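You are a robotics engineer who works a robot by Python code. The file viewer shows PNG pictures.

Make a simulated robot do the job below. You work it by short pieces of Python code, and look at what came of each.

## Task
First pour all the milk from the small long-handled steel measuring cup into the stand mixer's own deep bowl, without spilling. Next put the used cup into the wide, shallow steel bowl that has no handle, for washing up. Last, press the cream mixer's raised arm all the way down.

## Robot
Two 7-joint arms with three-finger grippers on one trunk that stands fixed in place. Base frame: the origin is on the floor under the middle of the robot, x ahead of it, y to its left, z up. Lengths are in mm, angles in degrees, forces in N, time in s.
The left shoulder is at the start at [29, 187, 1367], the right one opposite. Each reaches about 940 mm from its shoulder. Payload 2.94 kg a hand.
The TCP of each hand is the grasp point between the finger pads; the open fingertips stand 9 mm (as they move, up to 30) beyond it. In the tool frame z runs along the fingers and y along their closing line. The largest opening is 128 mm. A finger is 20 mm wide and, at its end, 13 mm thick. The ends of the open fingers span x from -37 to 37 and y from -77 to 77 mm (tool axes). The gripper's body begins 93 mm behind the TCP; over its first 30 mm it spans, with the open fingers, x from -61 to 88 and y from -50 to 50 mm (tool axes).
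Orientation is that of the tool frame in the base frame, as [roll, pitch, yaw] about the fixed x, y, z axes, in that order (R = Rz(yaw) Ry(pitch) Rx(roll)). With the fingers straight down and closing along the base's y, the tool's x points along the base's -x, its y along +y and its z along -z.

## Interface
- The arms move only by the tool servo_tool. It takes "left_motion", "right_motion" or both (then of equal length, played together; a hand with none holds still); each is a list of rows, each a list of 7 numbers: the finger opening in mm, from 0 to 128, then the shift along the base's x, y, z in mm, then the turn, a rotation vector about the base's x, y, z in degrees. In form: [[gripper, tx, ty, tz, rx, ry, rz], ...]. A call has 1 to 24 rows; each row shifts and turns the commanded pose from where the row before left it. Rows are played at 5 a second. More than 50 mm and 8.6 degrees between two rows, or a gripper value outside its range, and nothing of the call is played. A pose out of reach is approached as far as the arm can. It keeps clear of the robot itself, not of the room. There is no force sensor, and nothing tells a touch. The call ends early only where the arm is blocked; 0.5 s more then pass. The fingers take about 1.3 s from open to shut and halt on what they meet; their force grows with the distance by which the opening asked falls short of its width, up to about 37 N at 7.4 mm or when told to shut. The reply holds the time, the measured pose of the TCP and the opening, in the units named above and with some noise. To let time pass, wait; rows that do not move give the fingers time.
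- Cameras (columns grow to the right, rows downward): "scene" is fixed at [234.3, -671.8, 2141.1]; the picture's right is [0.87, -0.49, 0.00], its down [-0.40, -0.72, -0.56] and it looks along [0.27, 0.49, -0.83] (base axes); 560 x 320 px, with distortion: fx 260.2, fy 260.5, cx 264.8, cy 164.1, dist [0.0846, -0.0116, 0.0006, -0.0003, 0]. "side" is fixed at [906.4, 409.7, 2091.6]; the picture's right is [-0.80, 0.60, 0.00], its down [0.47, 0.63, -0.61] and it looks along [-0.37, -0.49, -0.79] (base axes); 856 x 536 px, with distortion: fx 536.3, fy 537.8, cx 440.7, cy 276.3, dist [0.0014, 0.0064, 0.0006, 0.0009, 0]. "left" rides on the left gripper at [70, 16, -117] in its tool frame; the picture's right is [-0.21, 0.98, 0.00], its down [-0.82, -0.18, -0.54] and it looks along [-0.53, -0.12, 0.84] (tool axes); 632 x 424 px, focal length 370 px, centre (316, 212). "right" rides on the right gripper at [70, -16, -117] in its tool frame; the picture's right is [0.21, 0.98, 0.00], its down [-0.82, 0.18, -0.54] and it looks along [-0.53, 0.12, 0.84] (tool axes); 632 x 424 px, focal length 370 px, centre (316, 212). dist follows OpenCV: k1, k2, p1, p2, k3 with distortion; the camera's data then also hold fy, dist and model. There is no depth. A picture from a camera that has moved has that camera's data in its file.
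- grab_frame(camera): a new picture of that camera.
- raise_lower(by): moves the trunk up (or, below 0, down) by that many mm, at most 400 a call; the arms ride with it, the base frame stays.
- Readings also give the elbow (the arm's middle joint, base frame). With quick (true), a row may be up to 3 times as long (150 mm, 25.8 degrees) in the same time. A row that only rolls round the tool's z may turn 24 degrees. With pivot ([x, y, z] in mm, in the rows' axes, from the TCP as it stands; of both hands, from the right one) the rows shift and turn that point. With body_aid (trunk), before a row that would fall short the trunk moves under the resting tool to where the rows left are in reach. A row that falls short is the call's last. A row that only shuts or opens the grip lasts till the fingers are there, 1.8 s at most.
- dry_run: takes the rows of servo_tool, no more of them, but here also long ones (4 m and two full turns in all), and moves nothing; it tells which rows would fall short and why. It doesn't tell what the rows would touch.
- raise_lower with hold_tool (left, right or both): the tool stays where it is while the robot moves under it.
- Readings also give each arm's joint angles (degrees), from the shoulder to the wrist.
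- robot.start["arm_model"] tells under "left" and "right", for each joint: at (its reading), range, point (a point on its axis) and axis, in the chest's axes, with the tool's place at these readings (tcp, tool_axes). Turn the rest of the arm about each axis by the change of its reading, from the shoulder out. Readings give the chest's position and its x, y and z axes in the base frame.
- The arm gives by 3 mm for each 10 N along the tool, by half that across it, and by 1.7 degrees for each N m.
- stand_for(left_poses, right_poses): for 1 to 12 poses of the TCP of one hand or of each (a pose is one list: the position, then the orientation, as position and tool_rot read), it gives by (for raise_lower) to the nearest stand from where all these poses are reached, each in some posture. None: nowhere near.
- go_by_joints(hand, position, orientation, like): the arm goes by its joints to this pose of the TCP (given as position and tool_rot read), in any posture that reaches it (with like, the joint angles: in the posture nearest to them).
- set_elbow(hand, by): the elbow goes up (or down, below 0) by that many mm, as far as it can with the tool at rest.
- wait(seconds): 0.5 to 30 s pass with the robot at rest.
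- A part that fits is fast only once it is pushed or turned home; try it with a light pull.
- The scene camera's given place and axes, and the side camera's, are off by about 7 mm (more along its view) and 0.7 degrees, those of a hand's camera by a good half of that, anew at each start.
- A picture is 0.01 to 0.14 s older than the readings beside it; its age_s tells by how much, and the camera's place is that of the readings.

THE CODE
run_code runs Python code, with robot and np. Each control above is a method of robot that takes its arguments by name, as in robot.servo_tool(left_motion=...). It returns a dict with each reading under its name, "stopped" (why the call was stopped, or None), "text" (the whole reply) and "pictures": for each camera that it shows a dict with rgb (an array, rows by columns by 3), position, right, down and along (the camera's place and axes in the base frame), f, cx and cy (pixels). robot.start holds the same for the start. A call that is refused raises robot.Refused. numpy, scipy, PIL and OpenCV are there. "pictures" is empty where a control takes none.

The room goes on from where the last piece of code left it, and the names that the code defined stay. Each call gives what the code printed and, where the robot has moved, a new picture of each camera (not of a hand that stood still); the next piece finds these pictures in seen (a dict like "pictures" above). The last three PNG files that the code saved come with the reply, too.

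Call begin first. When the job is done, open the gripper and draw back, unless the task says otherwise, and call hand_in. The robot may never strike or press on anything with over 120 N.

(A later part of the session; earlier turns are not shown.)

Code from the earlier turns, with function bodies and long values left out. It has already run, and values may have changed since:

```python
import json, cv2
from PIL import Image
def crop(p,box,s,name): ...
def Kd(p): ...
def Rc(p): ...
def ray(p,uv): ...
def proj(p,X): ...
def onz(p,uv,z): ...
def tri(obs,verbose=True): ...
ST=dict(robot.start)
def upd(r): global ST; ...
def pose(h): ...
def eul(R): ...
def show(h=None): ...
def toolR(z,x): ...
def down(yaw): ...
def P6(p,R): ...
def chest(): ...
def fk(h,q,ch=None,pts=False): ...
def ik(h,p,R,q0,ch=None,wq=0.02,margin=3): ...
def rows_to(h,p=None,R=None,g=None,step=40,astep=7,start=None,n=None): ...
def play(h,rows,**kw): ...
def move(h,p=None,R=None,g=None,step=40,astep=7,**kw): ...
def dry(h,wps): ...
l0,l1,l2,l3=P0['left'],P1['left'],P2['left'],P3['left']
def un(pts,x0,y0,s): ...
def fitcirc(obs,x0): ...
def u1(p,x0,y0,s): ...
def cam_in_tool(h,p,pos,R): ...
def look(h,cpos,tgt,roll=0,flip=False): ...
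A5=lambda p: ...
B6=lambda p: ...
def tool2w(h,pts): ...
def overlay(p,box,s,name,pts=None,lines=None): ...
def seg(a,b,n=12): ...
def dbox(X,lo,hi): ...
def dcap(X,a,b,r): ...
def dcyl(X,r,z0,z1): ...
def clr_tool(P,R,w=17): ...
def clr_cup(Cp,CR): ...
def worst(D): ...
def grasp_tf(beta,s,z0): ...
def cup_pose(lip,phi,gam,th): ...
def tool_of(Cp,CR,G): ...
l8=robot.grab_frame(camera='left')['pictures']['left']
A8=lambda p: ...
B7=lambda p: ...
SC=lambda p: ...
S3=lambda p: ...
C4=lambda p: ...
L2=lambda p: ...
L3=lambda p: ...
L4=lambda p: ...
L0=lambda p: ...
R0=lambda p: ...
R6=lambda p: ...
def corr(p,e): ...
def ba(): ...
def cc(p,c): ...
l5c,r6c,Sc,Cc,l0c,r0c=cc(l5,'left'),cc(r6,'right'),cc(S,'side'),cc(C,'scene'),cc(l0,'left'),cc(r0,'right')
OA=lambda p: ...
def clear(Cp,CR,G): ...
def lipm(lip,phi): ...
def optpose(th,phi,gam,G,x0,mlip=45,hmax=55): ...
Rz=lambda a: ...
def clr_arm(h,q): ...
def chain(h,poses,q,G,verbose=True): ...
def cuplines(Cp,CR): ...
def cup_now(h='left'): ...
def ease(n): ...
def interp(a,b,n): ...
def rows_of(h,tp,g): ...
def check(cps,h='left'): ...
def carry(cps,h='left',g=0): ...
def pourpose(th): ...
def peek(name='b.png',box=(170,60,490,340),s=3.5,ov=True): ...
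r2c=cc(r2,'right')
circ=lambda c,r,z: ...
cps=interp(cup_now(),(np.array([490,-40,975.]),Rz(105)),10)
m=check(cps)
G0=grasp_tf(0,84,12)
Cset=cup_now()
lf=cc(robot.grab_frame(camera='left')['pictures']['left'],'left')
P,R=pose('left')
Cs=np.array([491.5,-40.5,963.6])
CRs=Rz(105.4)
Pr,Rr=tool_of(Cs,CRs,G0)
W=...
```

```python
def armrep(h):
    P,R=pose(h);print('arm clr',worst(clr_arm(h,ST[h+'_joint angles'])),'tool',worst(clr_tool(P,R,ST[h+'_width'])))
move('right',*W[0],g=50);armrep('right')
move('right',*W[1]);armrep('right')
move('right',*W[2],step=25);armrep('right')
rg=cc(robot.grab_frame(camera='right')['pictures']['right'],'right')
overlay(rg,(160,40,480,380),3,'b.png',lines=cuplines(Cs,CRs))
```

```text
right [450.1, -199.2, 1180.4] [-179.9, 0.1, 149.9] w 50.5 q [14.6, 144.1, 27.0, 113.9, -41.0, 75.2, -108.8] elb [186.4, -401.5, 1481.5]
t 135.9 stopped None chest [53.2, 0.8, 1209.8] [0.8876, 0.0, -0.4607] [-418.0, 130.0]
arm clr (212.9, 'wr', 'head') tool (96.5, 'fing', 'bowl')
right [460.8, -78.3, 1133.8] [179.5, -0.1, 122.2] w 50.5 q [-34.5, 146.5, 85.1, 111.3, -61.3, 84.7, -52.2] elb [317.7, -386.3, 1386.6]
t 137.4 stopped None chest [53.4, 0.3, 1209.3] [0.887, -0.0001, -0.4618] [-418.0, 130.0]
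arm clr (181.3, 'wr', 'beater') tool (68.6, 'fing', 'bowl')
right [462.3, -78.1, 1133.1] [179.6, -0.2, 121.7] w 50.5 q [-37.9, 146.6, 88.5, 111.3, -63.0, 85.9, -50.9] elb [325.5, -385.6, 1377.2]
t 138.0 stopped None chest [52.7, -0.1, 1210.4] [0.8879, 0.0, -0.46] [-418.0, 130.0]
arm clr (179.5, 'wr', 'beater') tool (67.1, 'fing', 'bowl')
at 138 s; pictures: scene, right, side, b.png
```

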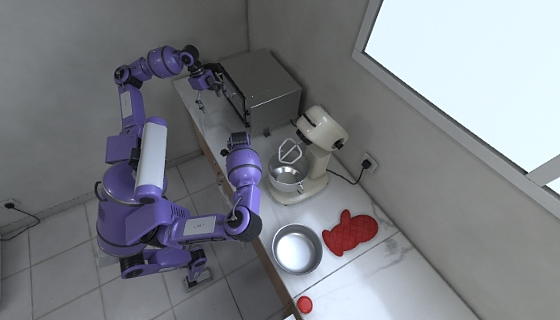

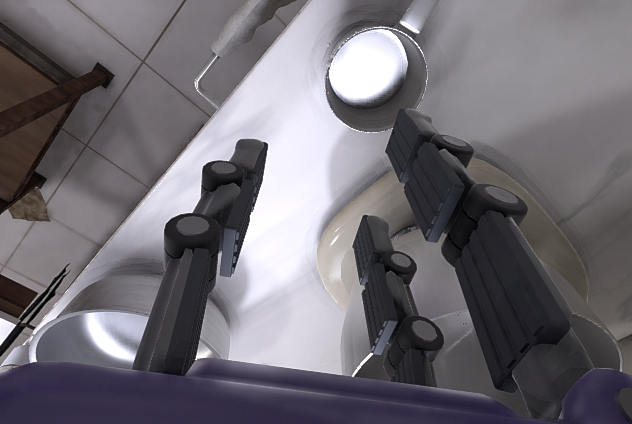

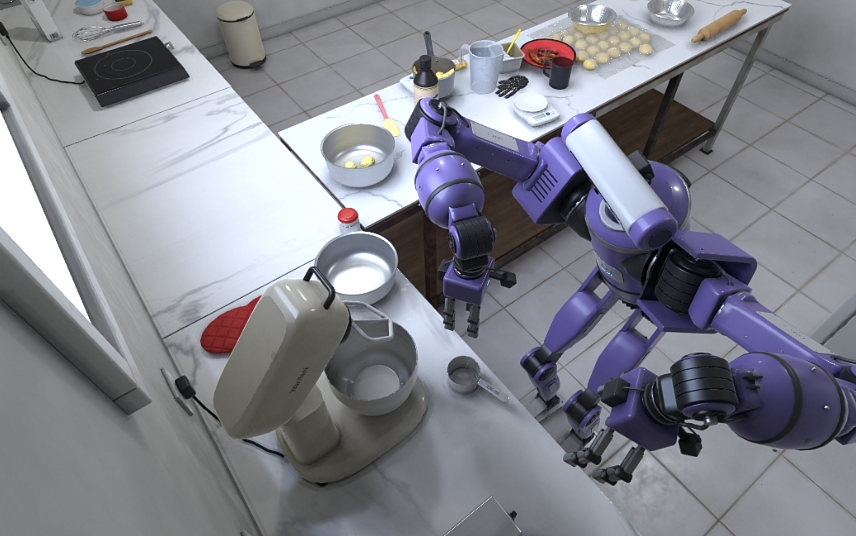

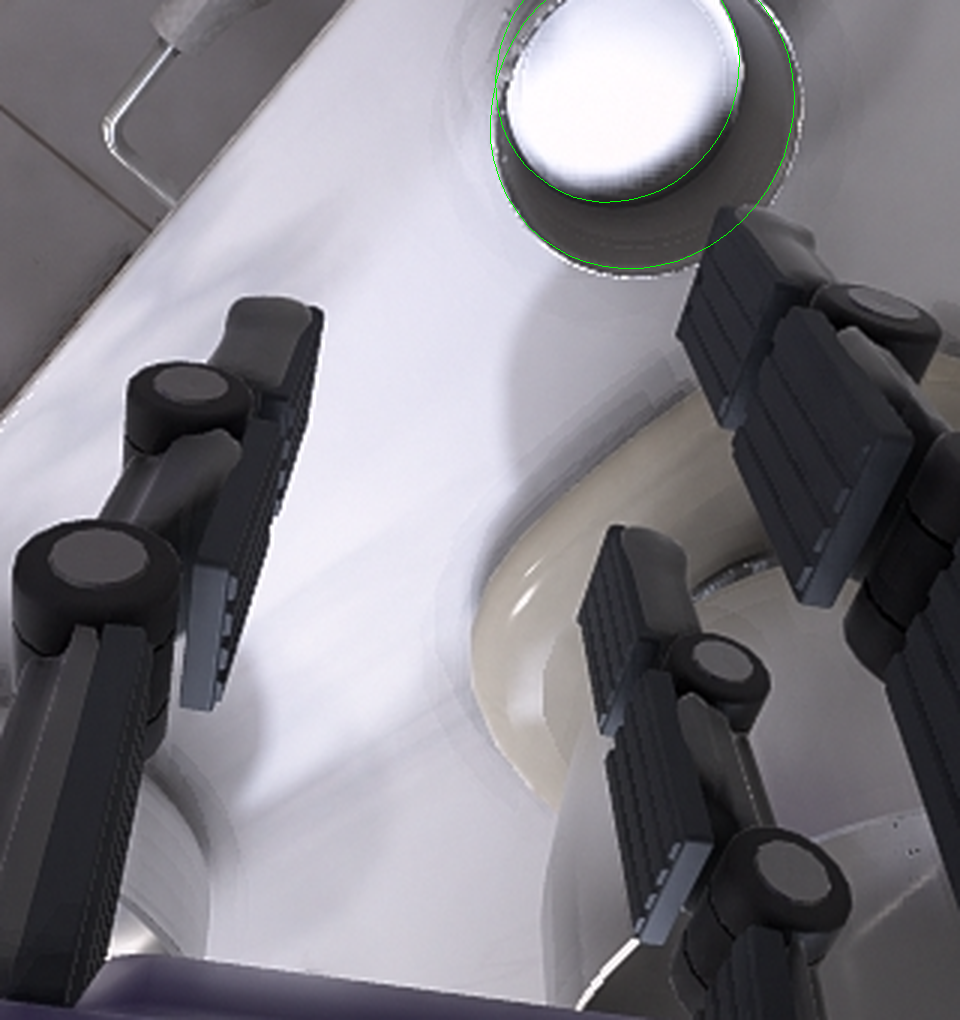

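```python
print(ST['text'][-400:])
move('right',(440,-260,1170),down(135));armrep('right')
P,R=pose('right');q0=np.array(ST['right_joint angles'])
q1=ik('right',P,R,[120,80,-80,120,-70,85,-60])[0];print(q1,fk('right',q1,pts=True)[2][3])
for t in np.linspace(0,1,9):
    q=q0+(q1-q0)*t;Pq,Rq,o=fk('right',q,pts=True);print(Pq,o[3],worst(clr_tool(Pq,Rq,50)),worst(clr_arm('right',q)))
```

```text
325.5, -385.6, 1377.2]
right hand out of reach, approached as far as the arm can: row 1 (row 1: joint 2 at its end (1 is at the shoulder); short by 21.0 mm and 2.0 degrees)
right joints allow a turn about the tool's z of: [220.0, -120.0]
trunk travel left (down, up): [-418.0, 130.0]
chest position: [52.7, -0.1, 1210.4]
chest axes: [[0.8879, 0.0, -0.46], [0.0, 1.0, 0.0001], [0.46, -0.0001, 0.8879]]
right [440.2, -258.8, 1170.8] [-179.9, 0.1, 135.1] w 50.5 q [-37.5, 121.0, 89.8, 114.3, -63.2, 98.3, -83.6] elb [213.5, -501.0, 1345.2]
t 139.5 stopped None chest [52.6, -0.1, 1209.4] [0.887, -0.0002, -0.4617] [-418.0, 130.0]
arm clr (228.6, 'wr', 'head') tool (127.1, 'fing', 'bowl')
[127.6  98.7 -73.1 122.2 -63.3 100.2 -80.2] [ 228.6 -510.9 1336.3]
[ 440.1 -259.7 1170.7] [ 212.2 -500.4 1346.6] (127.9, 'fing', 'bowl') (228.6, 'wr', 'head')
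[ 435.4 -288.9 1178.8] [ 187.9 -507.5 1355.1] (153.5, 'fing', 'bowl') (246.4, 'wr', 'head')
[ 430.7 -313.1 1181.1] [ 167.8 -516.9 1351.1] (172.9, 'fing', 'bowl') (262.3, 'wr', 'head')
[ 428.2 -327.2 1177.3] [ 157.2 -526.2 1338.1] (181.0, 'fing', 'bowl') (272.6, 'wr', 'head')
[ 429.3 -328.7 1169.8] [ 158.5 -533.  1322.1] (178.7, 'fing', 'bowl') (273.9, 'wr', 'head')
[ 433.4 -317.9 1162.8] [ 171.1 -535.3 1309.5] (168.1, 'fing', 'bowl') (264.6, 'wr', 'beater')
[ 438.3 -298.5 1159.7] [ 191.1 -532.  1305.9] (152.0, 'fing', 'bowl') (249.4, 'wr', 'beater')
[ 441.1 -276.6 1162.3] [ 212.6 -523.5 1314.7] (135.3, 'fing', 'bowl') (235.3, 'wr', 'head')
[ 440.2 -258.8 1170.8] [ 228.6 -510.9 1336.3] (127.4, 'fing', 'bowl') (228.3, 'wr', 'head')
at 140 s; pictures: scene, right, side
```

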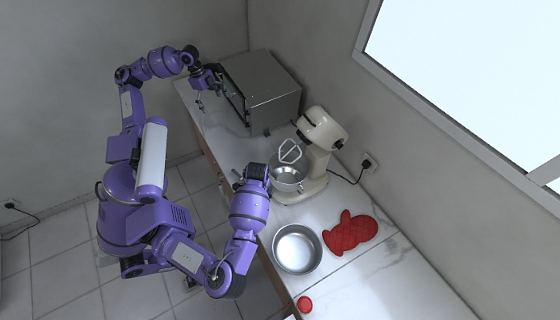

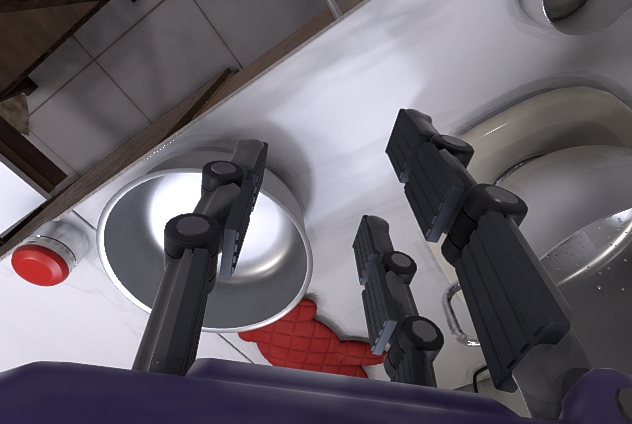

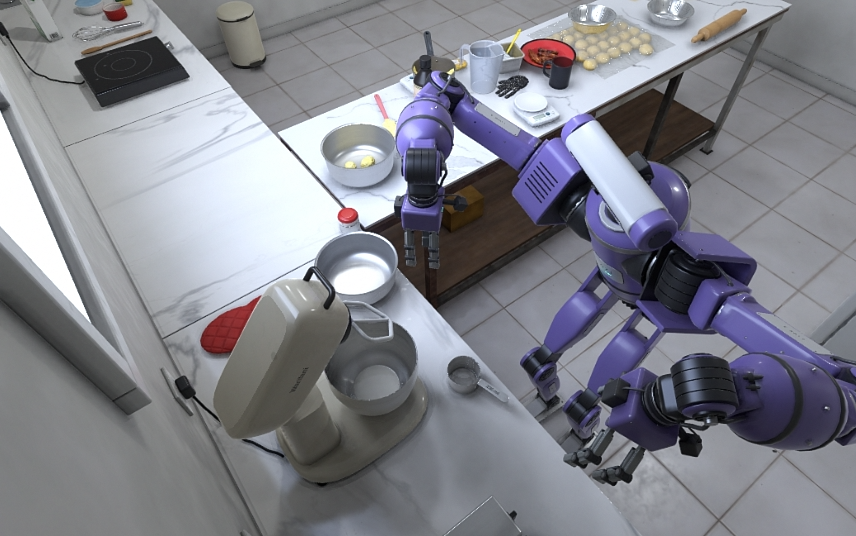

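```python
r=upd(robot.go_by_joints(hand='right',position=ST['right_position'],orientation=ST['right_tool_rot'],like=q1.tolist()));show('right')
def mv(h,p,R,**k):
    r=move(h,p,R,**k);armrep(h)
    if 'out of reach' in r['text'] or r['stopped']: raise RuntimeError(r['text'])
mv('right',(450,-130,1150),down(120))
mv('right',*W[1])
mv('right',*W[2],step=25)
rg=cc(robot.grab_frame(camera='right')['pictures']['right'],'right')
overlay(rg,(160,40,480,380),3,'b.png',lines=cuplines(Cs,CRs))
```

```text
right [438.9, -258.9, 1171.5] [180.0, 0.1, 135.3] w 50.5 q [123.2, 98.5, -67.8, 122.1, -63.3, 101.1, -80.0] elb [228.3, -512.2, 1330.7]
t 145.7 stopped None chest [52.1, -0.5, 1209.0] [0.887, 0.0, -0.4618] [-418.0, 130.0]
right [451.4, -131.1, 1149.0] [180.0, 0.1, 120.0] w 50.5 q [125.9, 78.5, -69.8, 122.7, -65.5, 96.4, -45.1] elb [332.0, -443.4, 1337.4]
t 147.0 stopped None chest [52.4, -0.5, 1210.4] [0.888, 0.0003, -0.4598] [-418.0, 130.0]
arm clr (194.9, 'wr', 'beater') tool (74.7, 'fing', 'bowl')
right [469.9, 1.7, 1105.0] [179.9, -0.1, 105.0] w 50.5 q [127.6, 56.9, -76.0, 114.7, -71.6, 89.8, -18.6] elb [417.8, -331.5, 1334.5]
t 148.4 stopped None chest [52.0, -1.3, 1212.3] [0.8891, 0.0004, -0.4577] [-418.0, 130.0]
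arm clr (142.6, 'bulb', 'beater') tool (91.8, 'fing', 'bowl')
right [467.2, 40.5, 1036.2] [-179.9, -0.1, 105.5] w 50.5 q [124.2, 49.5, -80.7, 113.5, -78.4, 84.3, -15.1] elb [441.8, -295.8, 1304.3]
t 149.7 stopped None chest [52.4, -0.0, 1211.0] [0.8878, 0.0, -0.4602] [-418.0, 130.0]
arm clr (104.1, 'bulb', 'beater') tool (88.5, 'fing', 'base')
at 150 s; pictures: scene, right, side, b.png
```

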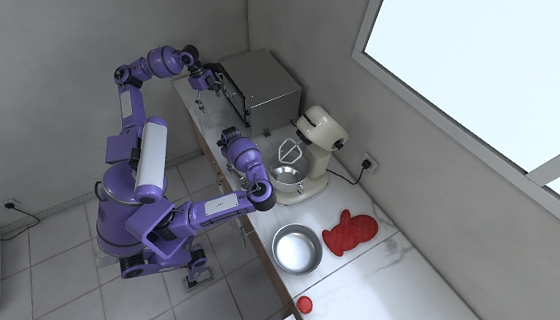

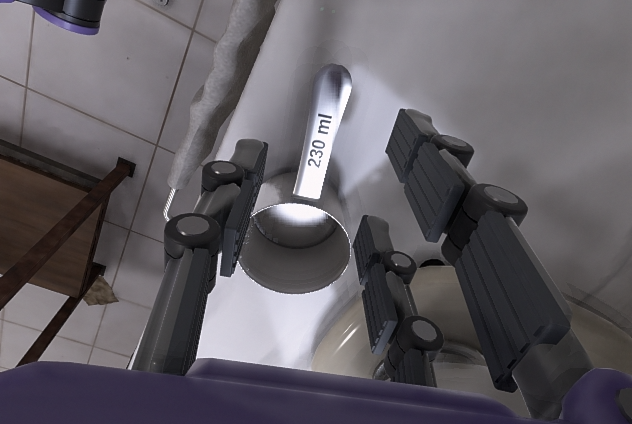

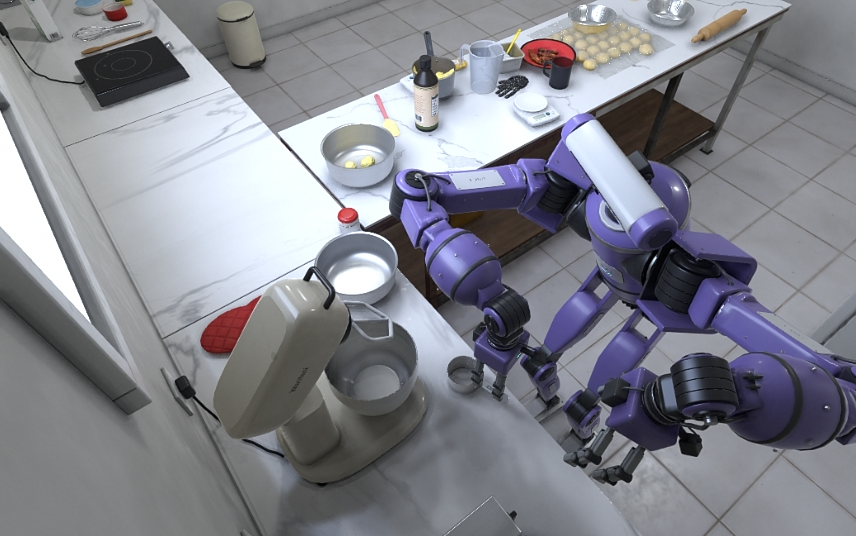

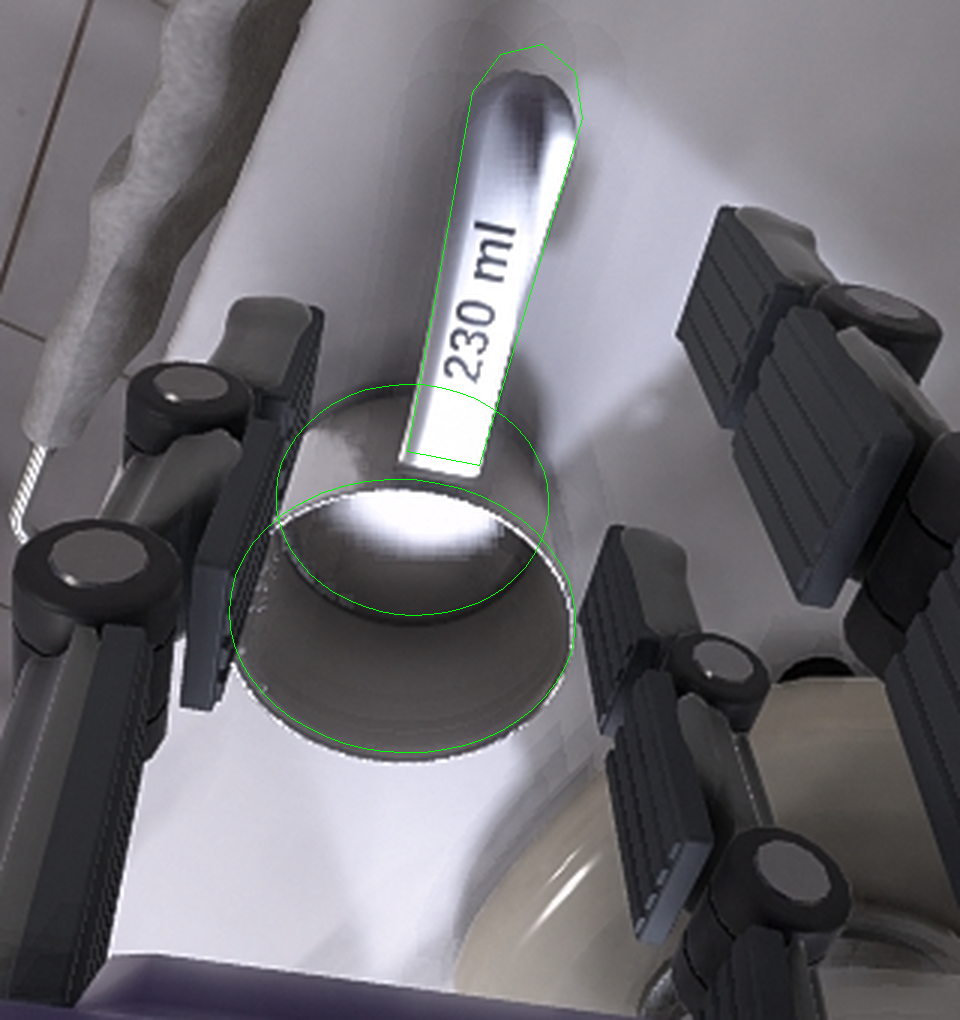

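```python
Cs=Cs+CRs.apply([-3.2,0,0]);G0=grasp_tf(0,84,14)
Pr,Rr=tool_of(Cs,CRs,G0);Rr=Rz(-1.3)*Rr
mv('right',Pr,Rr,step=15)
play('right',[[28,0,0,0,0,0,0]]);show('right');print(Pr)
rg=cc(robot.grab_frame(camera='right')['pictures']['right'],'right')
overlay(rg,(160,40,480,380),3,'b.png',lines=cuplines(Cs,CRs))
```

```text
right [470.5, 36.3, 977.2] [-179.8, 0.1, 104.6] w 50.5 q [119.0, 48.3, -83.8, 113.9, -84.8, 80.7, -13.5] elb [448.6, -297.6, 1267.3]
t 151.0 stopped None chest [52.3, -0.1, 1211.0] [0.8879, 0.0, -0.4601] [-418.0, 130.0]
arm clr (79.3, 'bulb', 'beater') tool (58.1, 'fing', 'base')
right [470.4, 36.4, 977.2] [-179.8, 0.1, 104.6] w 28.2 q [119.0, 48.3, -83.8, 113.9, -84.9, 80.7, -13.5] elb [448.6, -297.6, 1267.3]
t 151.7 stopped None chest [52.3, -0.0, 1211.0] [0.8878, 0.0, -0.4601] [-418.0, 130.0]
[470.   37.4 977.6]
at 152 s; pictures: scene, right, side, b.png
```

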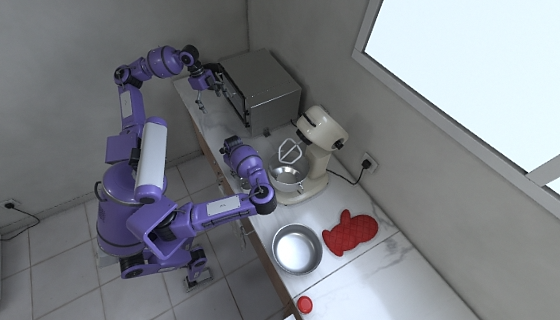

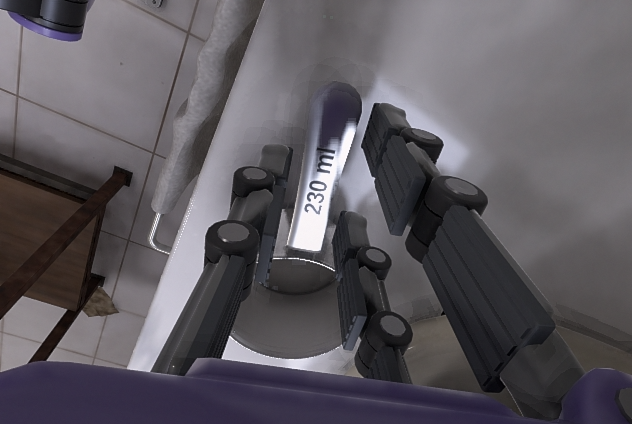

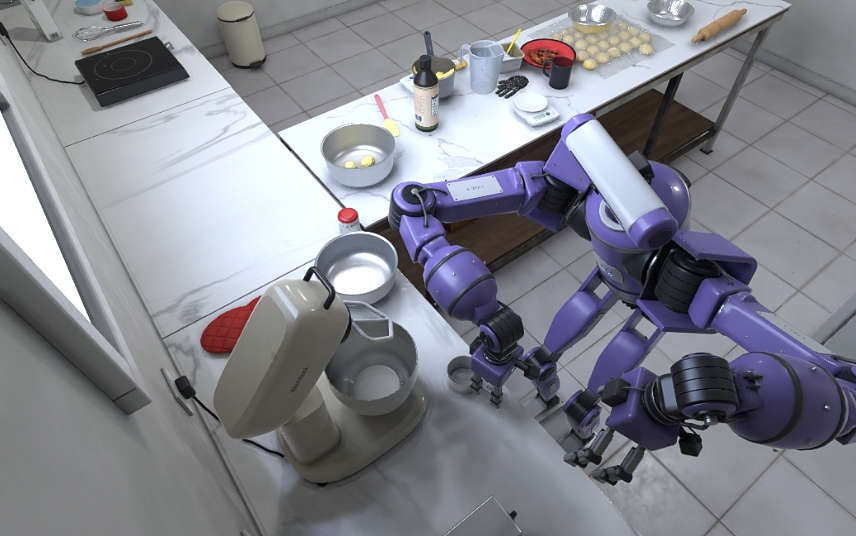

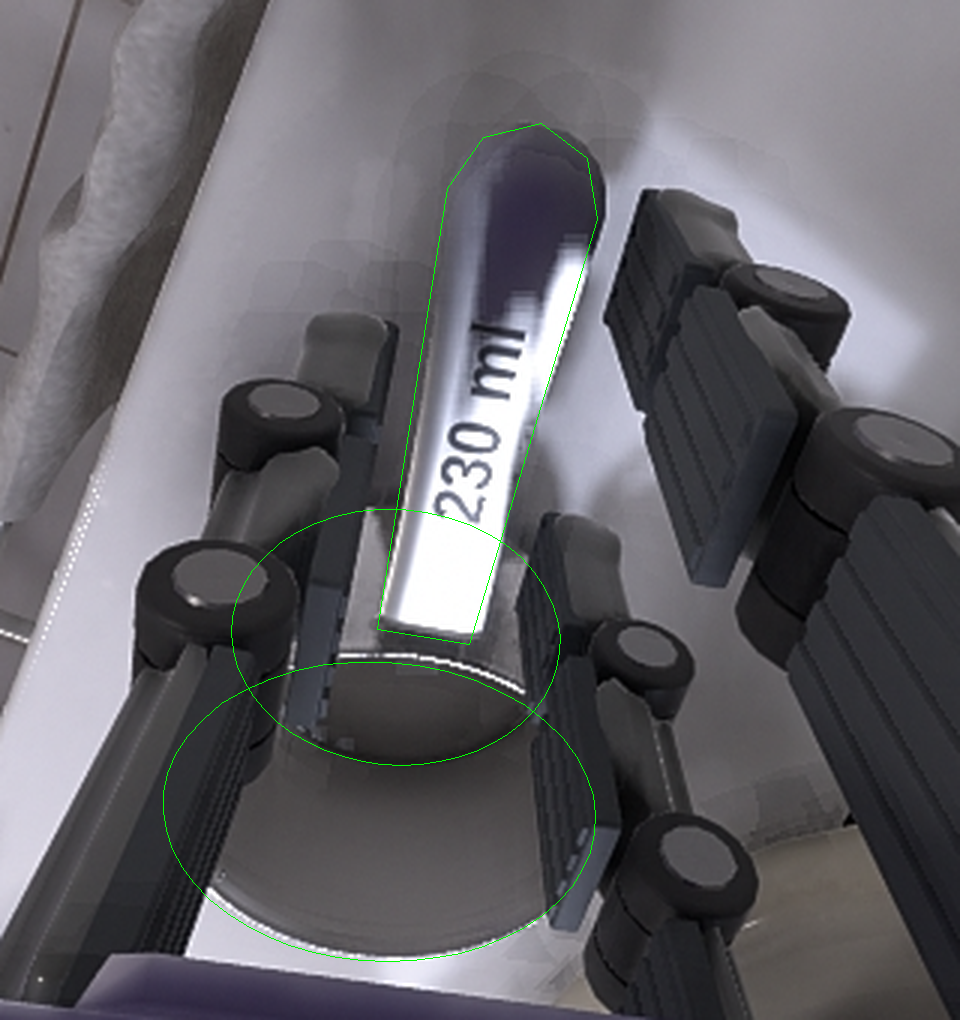

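```python
for g in(22,17,13,0):
    play('right',[[g,0,0,0,0,0,0]]);print(g,ST['right_width'])
Pn,Rn=pose('right');CRn=Rz(ST['right_tool_rot'][2]+0.5);Cn=Pn+CRn.apply([-82.5,0,0]);Cn[2]=963.6
G=(CRn.inv().apply(Pn-Cn),CRn.inv()*Rn);print(G[0])
carry(interp(cup_now('right'),(np.array([478,-45,1070.]),CRn),12),'right')
rg=cc(robot.grab_frame(camera='right')['pictures']['right'],'right')
overlay(rg,(160,40,480,380),3,'b.png',lines=cuplines(*cup_now('right')))
```

```text
22 22.5
17 19.1
13 19.1
0 19.1
[82.5  0.  13.5]
right [456.7, 37.0, 1083.0] [-179.6, -0.1, 104.0] w 19.1 q [128.0, 51.3, -77.2, 114.0, -73.0, 88.1, -13.2] elb [432.1, -298.4, 1325.4]
t 158.0 stopped None chest [53.2, 0.6, 1207.8] [0.8866, 0.0, -0.4625] [-418.0, 130.0]
cup [ 477.4  -42.8 1069.4] [ -0.   -0.1 104.5]
at 158 s; pictures: scene, right, side, b.png
```

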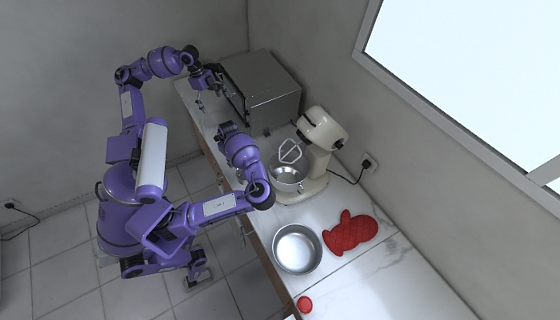

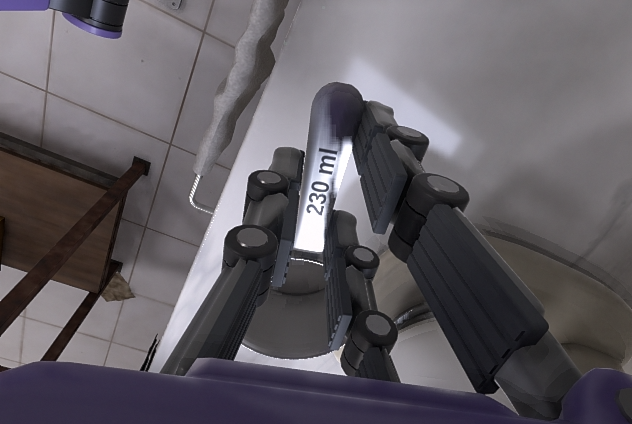

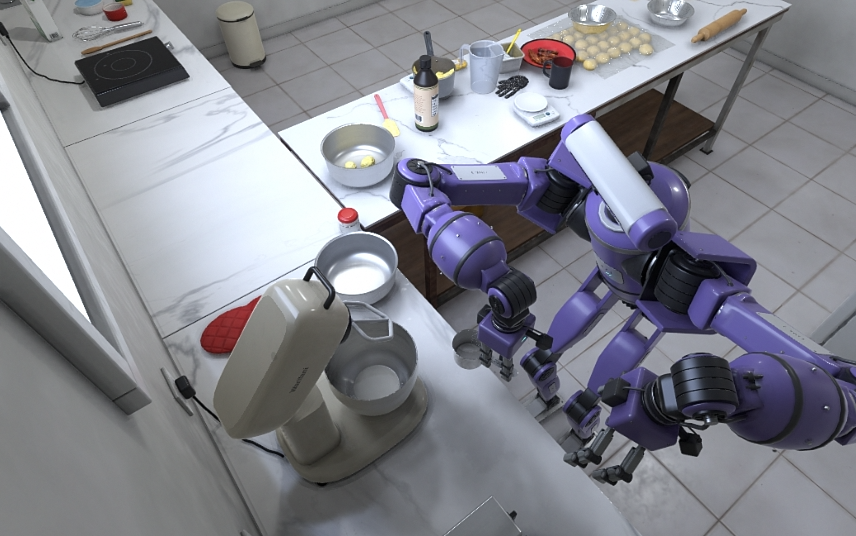

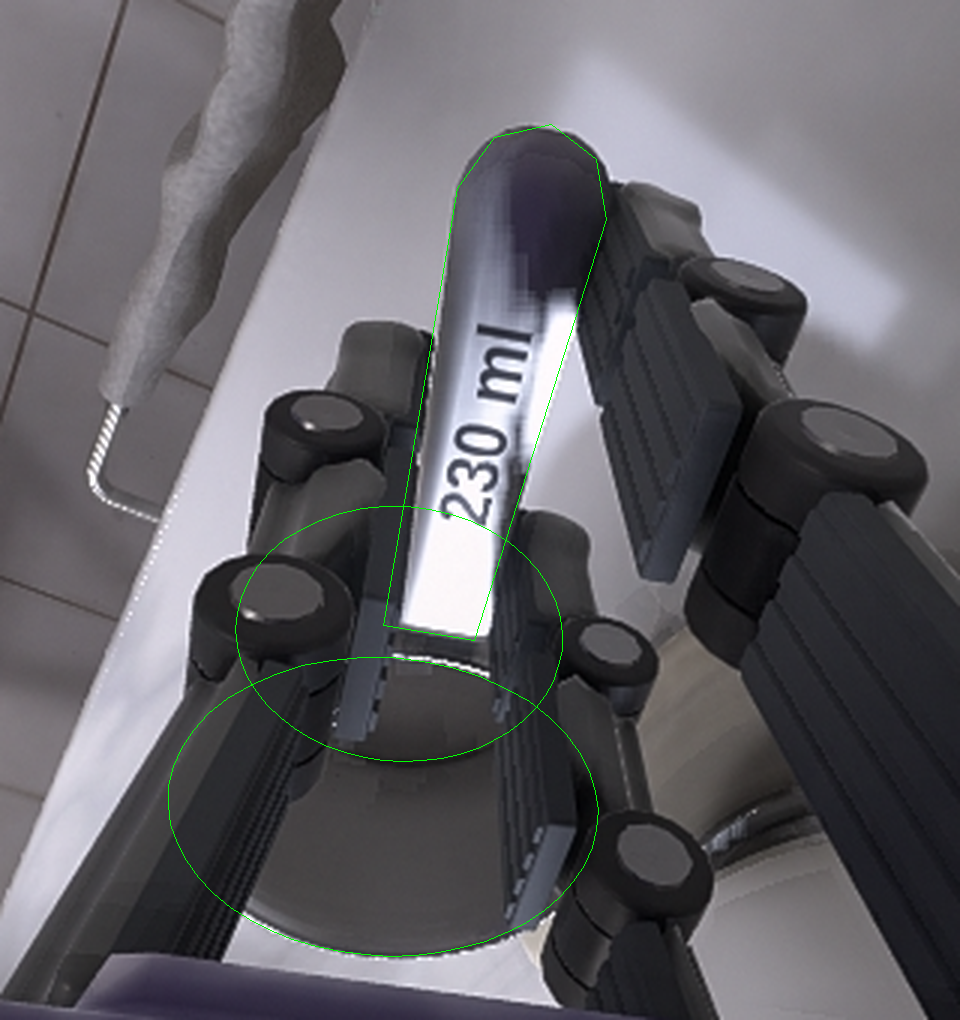

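```python
WB=np.array([528.6,-452.7,998.8]);hz=Rz(120);Ct=WB+hz.apply([-36,0,0])
cps=interp(cup_now('right'),(np.array([490,-340,1090.]),Rz(112)),16);m=check(cps,'right')
carry(cps,'right')
cps=interp(cup_now('right'),(np.array([Ct[0],Ct[1],1075.]),hz),12);m=check(cps,'right')
carry(cps,'right')
rg=cc(robot.grab_frame(camera='right')['pictures']['right'],'right')
overlay(rg,(100,0,560,380),2.5,'b.png',lines=[circ(WB,109,999),circ(WB,103,999)])
sg=cc(robot.grab_frame(camera='side')['pictures']['side'],'side')
overlay(sg,(290,170,450,320),6,'c.png',lines=[circ(WB,109,999)]+cuplines(*cup_now('right')))
```

```text
clear min (60.8, 'cup', 'bowl') end (122.5, 'link', 'bowl') arm (132.5, 'bulb', 'beater') ikerr 0.0 q [118.4  98.2 -74.3 123.5 -70.1  92.6 -58.4]
right [461.0, -264.3, 1104.3] [-179.9, 0.2, 111.6] w 19.1 q [119.5, 98.3, -75.6, 123.6, -70.5, 92.2, -58.6] elb [232.1, -515.4, 1319.6]
t 161.4 stopped None chest [53.1, 0.3, 1208.2] [0.8869, 0.0002, -0.462] [-418.0, 130.0]
cup [ 492.1 -340.8 1091.1] [ -0.3   0.2 112.1]
clear min (122.2, 'link', 'bowl') end (178.3, 'fing', 'base') arm (178.7, 'wr', 'beater') ikerr 0.0 q [113.7 105.7 -79.6 105.2 -74.2  91.3 -93.8]
right [505.1, -412.9, 1088.0] [-179.4, 0.1, 119.3] w 19.1 q [110.4, 105.7, -76.2, 105.3, -74.4, 91.5, -93.6] elb [191.6, -533.3, 1309.4]
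t 164.1 stopped None chest [53.3, 0.5, 1208.2] [0.8868, 0.0, -0.4621] [-418.0, 130.0]
cup [ 546.1 -484.5 1074.6] [  0.2   0.1 119.8]
at 164 s; pictures: scene, right, side, b.png, c.png
```

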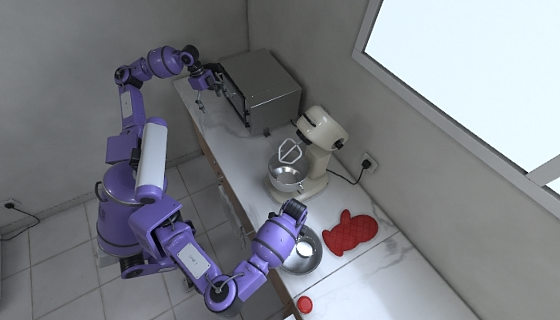

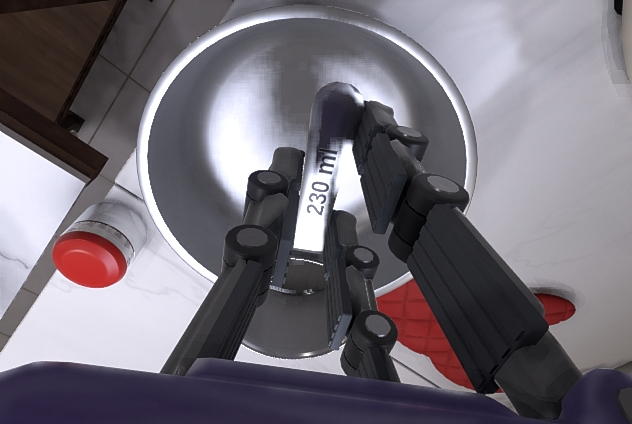

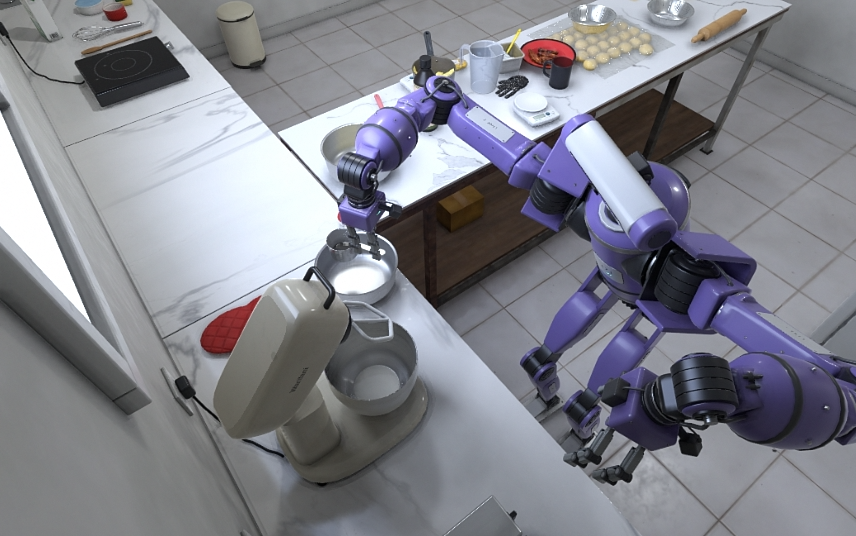

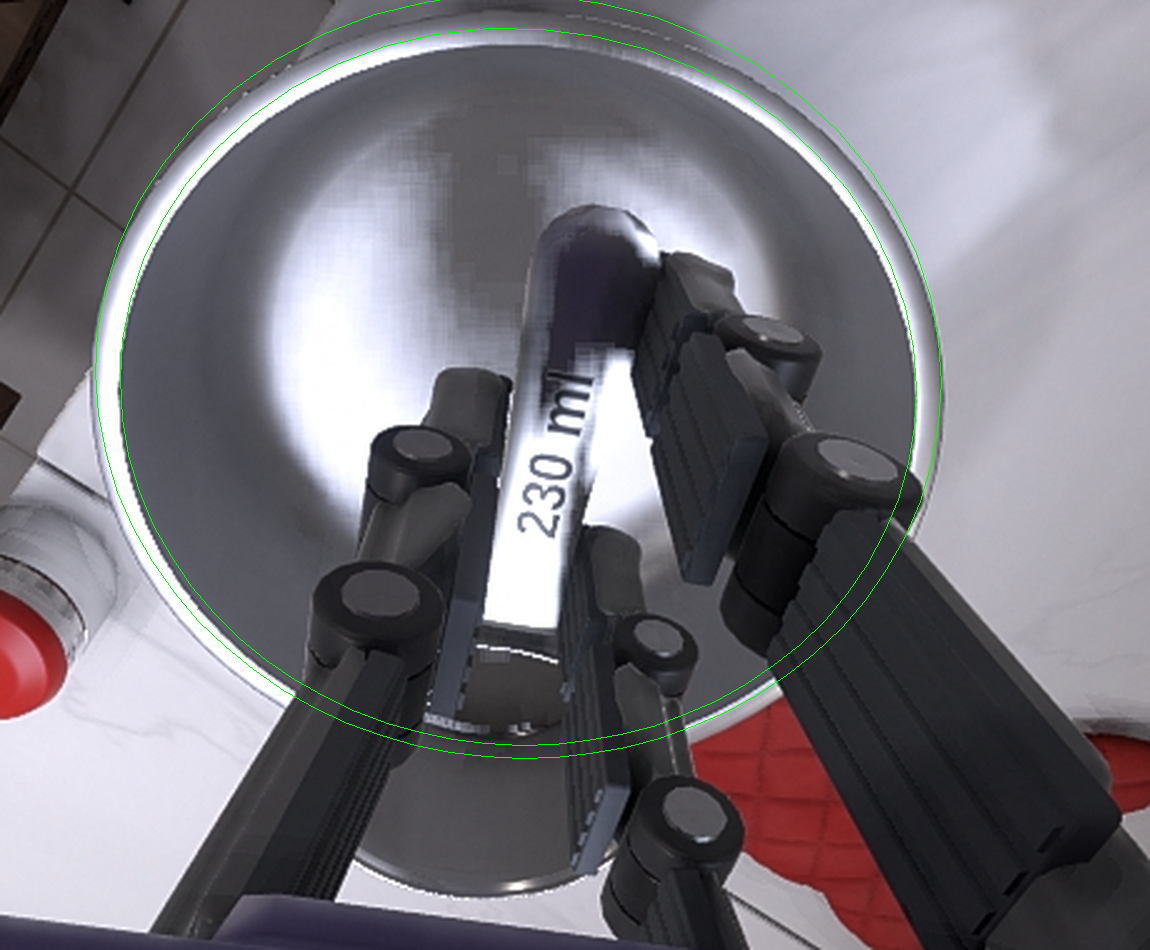

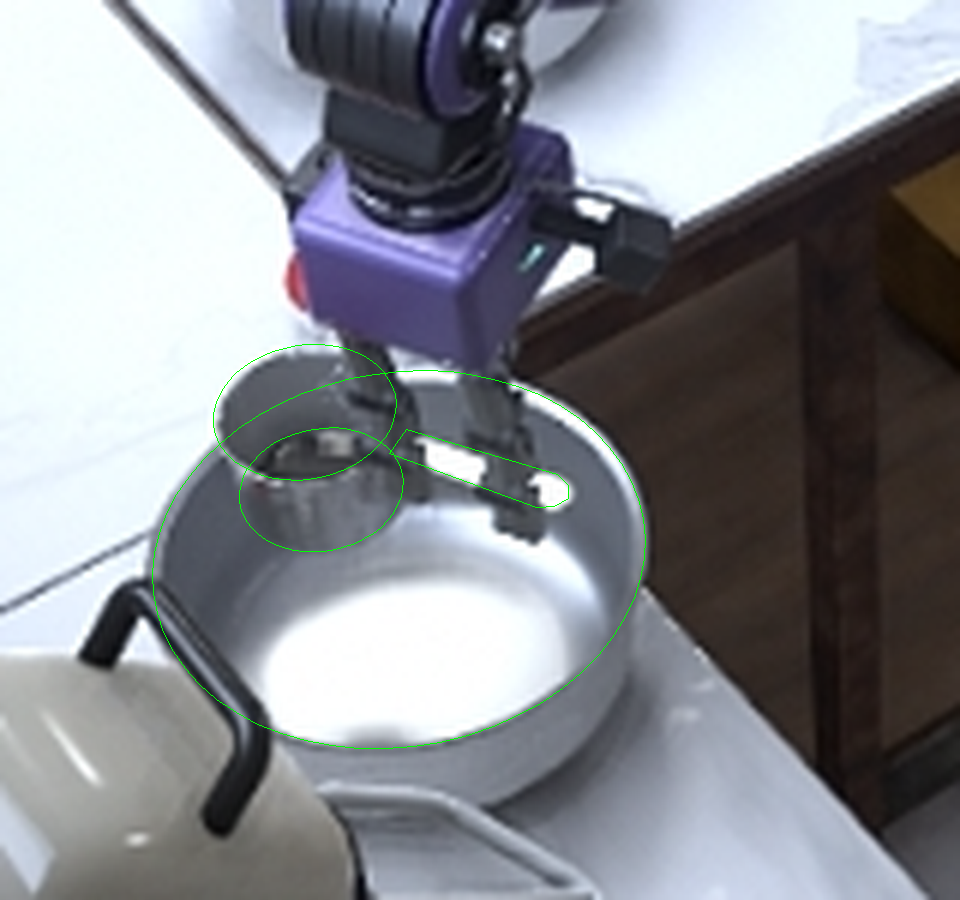

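```python
Ct=WB+hz.apply([-38,0,0])
carry(interp(cup_now('right'),(np.array([Ct[0],Ct[1],1020.]),hz),8),'right')
carry(interp(cup_now('right'),(np.array([Ct[0],Ct[1],976.]),hz),10),'right')
rh=cc(robot.grab_frame(camera='right')['pictures']['right'],'right')
sg=cc(robot.grab_frame(camera='side')['pictures']['side'],'side')
overlay(sg,(290,170,450,320),6,'c.png',lines=[circ(WB,109,999)]+cuplines(*cup_now('right')))
```

```text
right [505.6, -414.0, 1033.4] [-179.8, -0.2, 119.8] w 19.1 q [104.8, 105.4, -78.5, 107.0, -76.4, 83.4, -94.1] elb [189.6, -529.3, 1302.3]
t 166.0 stopped None chest [53.2, 0.6, 1208.2] [0.8868, 0.0, -0.4621] [-418.0, 130.0]
cup [ 547.2 -485.2 1019.6] [ -0.2  -0.2 120.3]
right [506.3, -414.9, 988.7] [-179.2, 0.0, 119.3] w 19.1 q [100.4, 103.9, -80.2, 107.6, -79.0, 77.9, -92.8] elb [199.4, -532.2, 1294.5]
t 168.3 stopped None chest [53.1, 0.5, 1208.2] [0.8869, 0.0, -0.462] [-418.0, 130.0]
cup [ 547.2 -486.5  975.2] [  0.4  -0.  119.8]
at 168 s; pictures: scene, right, side, c.png
```

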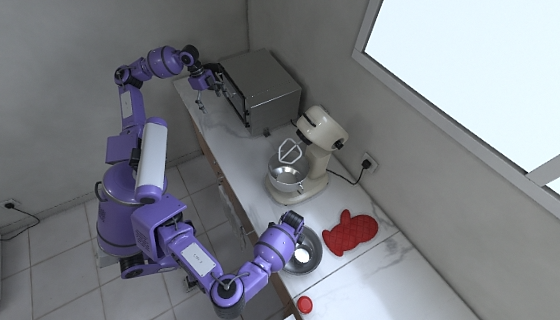

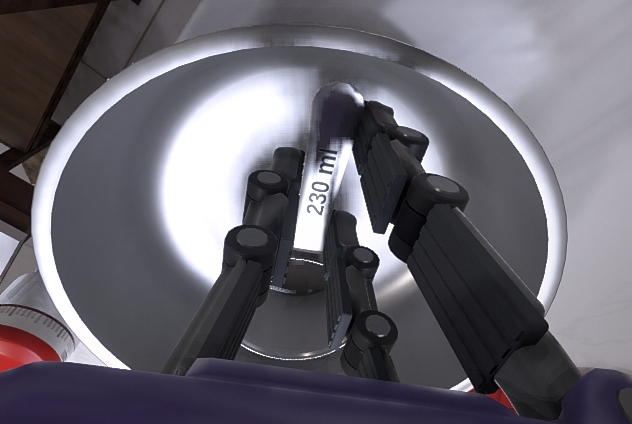

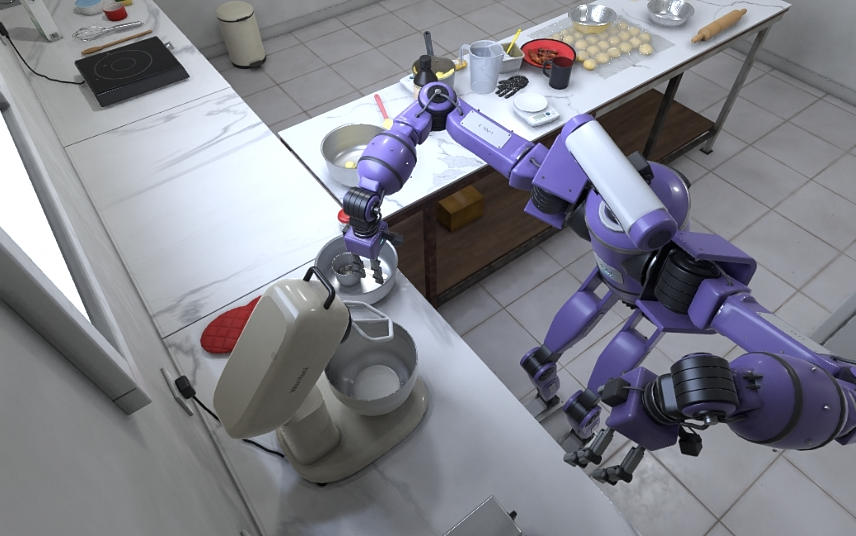

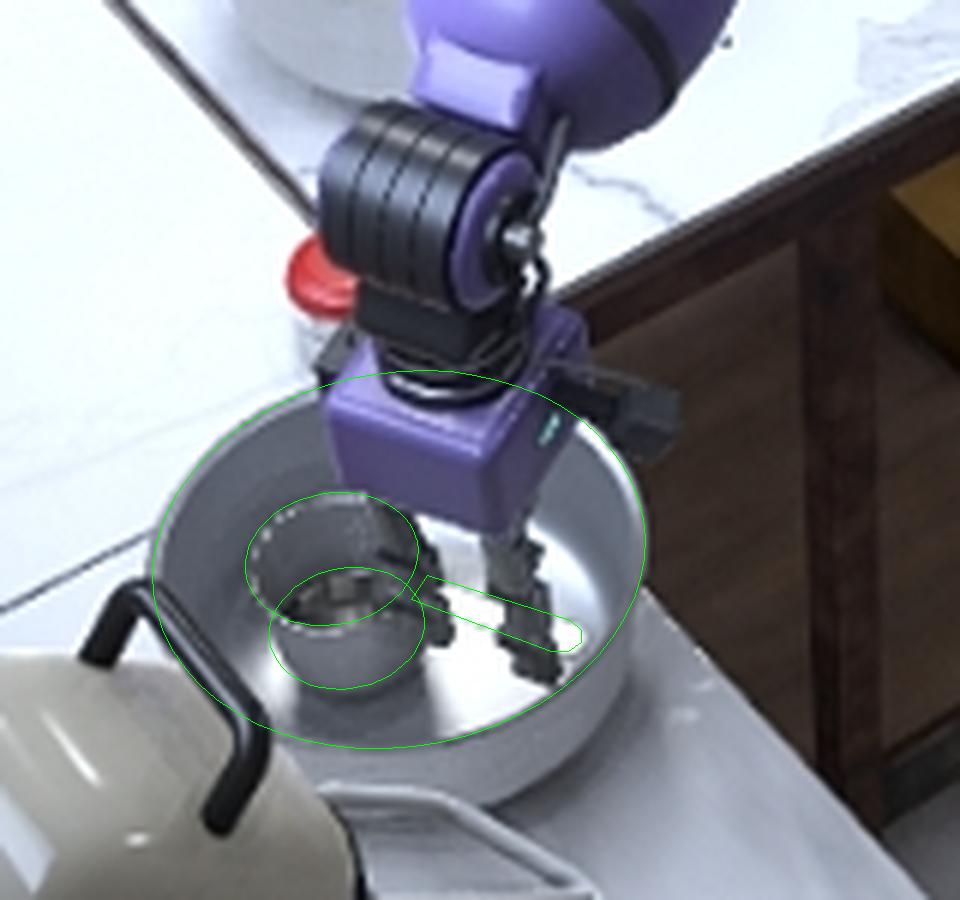

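```python
def gray(p,box): return cv2.cvtColor(p['rgb'],cv2.COLOR_RGB2GRAY)[box[1]:box[3],box[0]:box[2]].astype(np.float32)
def rimrow(p):
    g=gray(p,(275,345,315,368));g=g.mean(1);return round(float((np.argmax(g))+345),1),round(float(g.max()))
print(rimrow(rh))
ims=[rh['rgb'][230:380,230:370]]
for dz in(-3,-3,-2,-2):
    play('right',[[0,0,0,dz,0,0,0],[0,0,0,0,0,0,0]])
    p=robot.grab_frame(camera='right')['pictures']['right'];ims.append(p['rgb'][230:380,230:370])
    print(ST['right_position'],ST['right_tool_rot'],cup_now('right')[0],rimrow(p))
Image.fromarray(np.hstack(ims)).resize((1400,300),Image.LANCZOS).save('a.png')
```

```text
(359.0, 158)
[506.4, -413.5, 986.3] [-179.3, 0.0, 119.3] [ 547.3 -485.1  972.8] (359.0, 136)
[506.0, -413.5, 984.4] [-179.3, 0.0, 119.3] [ 546.9 -485.1  970.9] (359.0, 150)
[505.2, -415.2, 981.3] [-179.3, 0.0, 119.3] [ 546.1 -486.8  967.8] (359.0, 139)
[504.9, -415.1, 980.9] [-179.5, 0.4, 119.3] [ 545.9 -486.8  968. ] (359.0, 146)
at 170 s; pictures: scene, right, side, a.png
```

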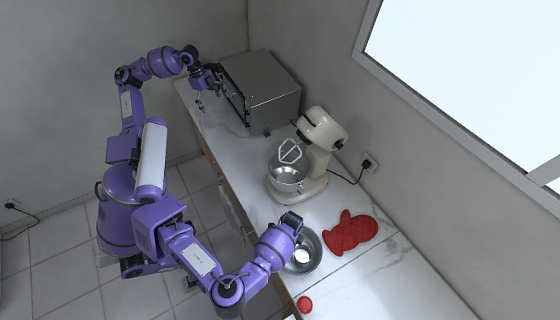

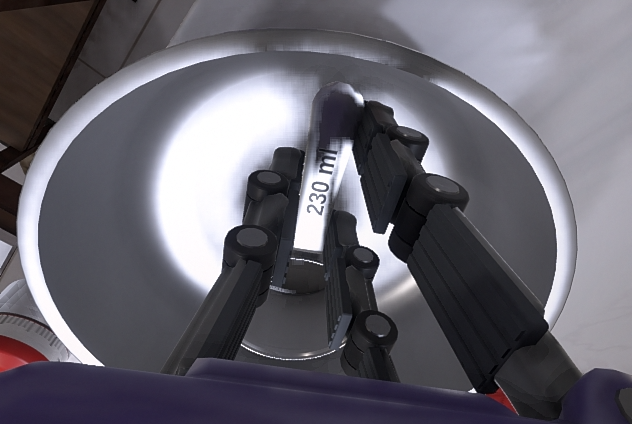

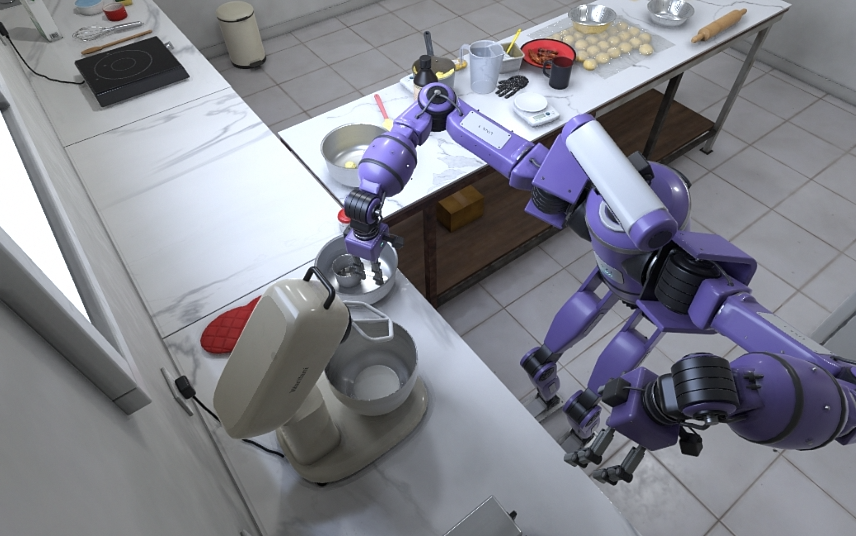

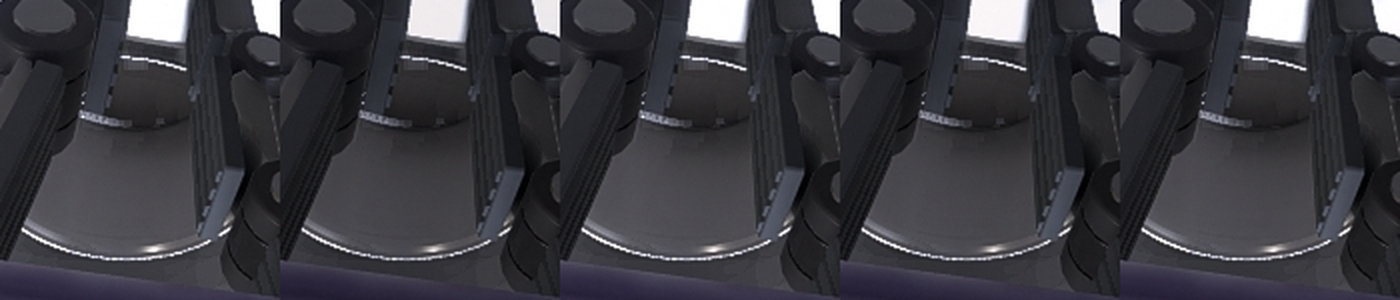

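```python
Cfin=cup_now('right')
for g in(15,20,25,32): play('right',[[g,0,0,0,0,0,0]])
show('right')
P,R=pose('right');move('right',P+[1,-2,45],R,step=9);move('right',P+[-10,10,150],R,step=30)
rh=cc(robot.grab_frame(camera='right')['pictures']['right'],'right')
sg=cc(robot.grab_frame(camera='side')['pictures']['side'],'side')
overlay(sg,(290,170,450,320),6,'c.png',lines=[circ(WB,109,999)])
```

```text
right [505.6, -415.1, 979.2] [-179.6, 0.3, 119.1] w 32.2 q [99.4, 103.7, -80.5, 107.9, -79.8, 76.2, -92.4] elb [198.6, -531.4, 1294.0]
t 173.1 stopped None chest [53.1, 0.6, 1208.2] [0.8869, 0.0, -0.462] [-418.0, 130.0]
right [507.4, -416.0, 1024.7] [-179.6, 0.3, 119.1] w 32.2 q [102.1, 105.0, -76.8, 106.8, -77.3, 82.6, -93.4] elb [195.8, -531.3, 1301.1]
t 174.7 stopped None chest [53.1, 0.6, 1208.2] [0.8869, 0.0, -0.462] [-418.0, 130.0]
right [495.3, -404.1, 1128.4] [-179.6, 0.3, 119.1] w 32.2 q [116.0, 106.2, -75.6, 105.8, -72.4, 97.0, -91.8] elb [187.8, -529.6, 1319.7]
t 176.0 stopped None chest [53.0, -0.5, 1210.2] [0.8873, 0.0, -0.4611] [-418.0, 130.0]
at 176 s; pictures: scene, right, side, c.png
```

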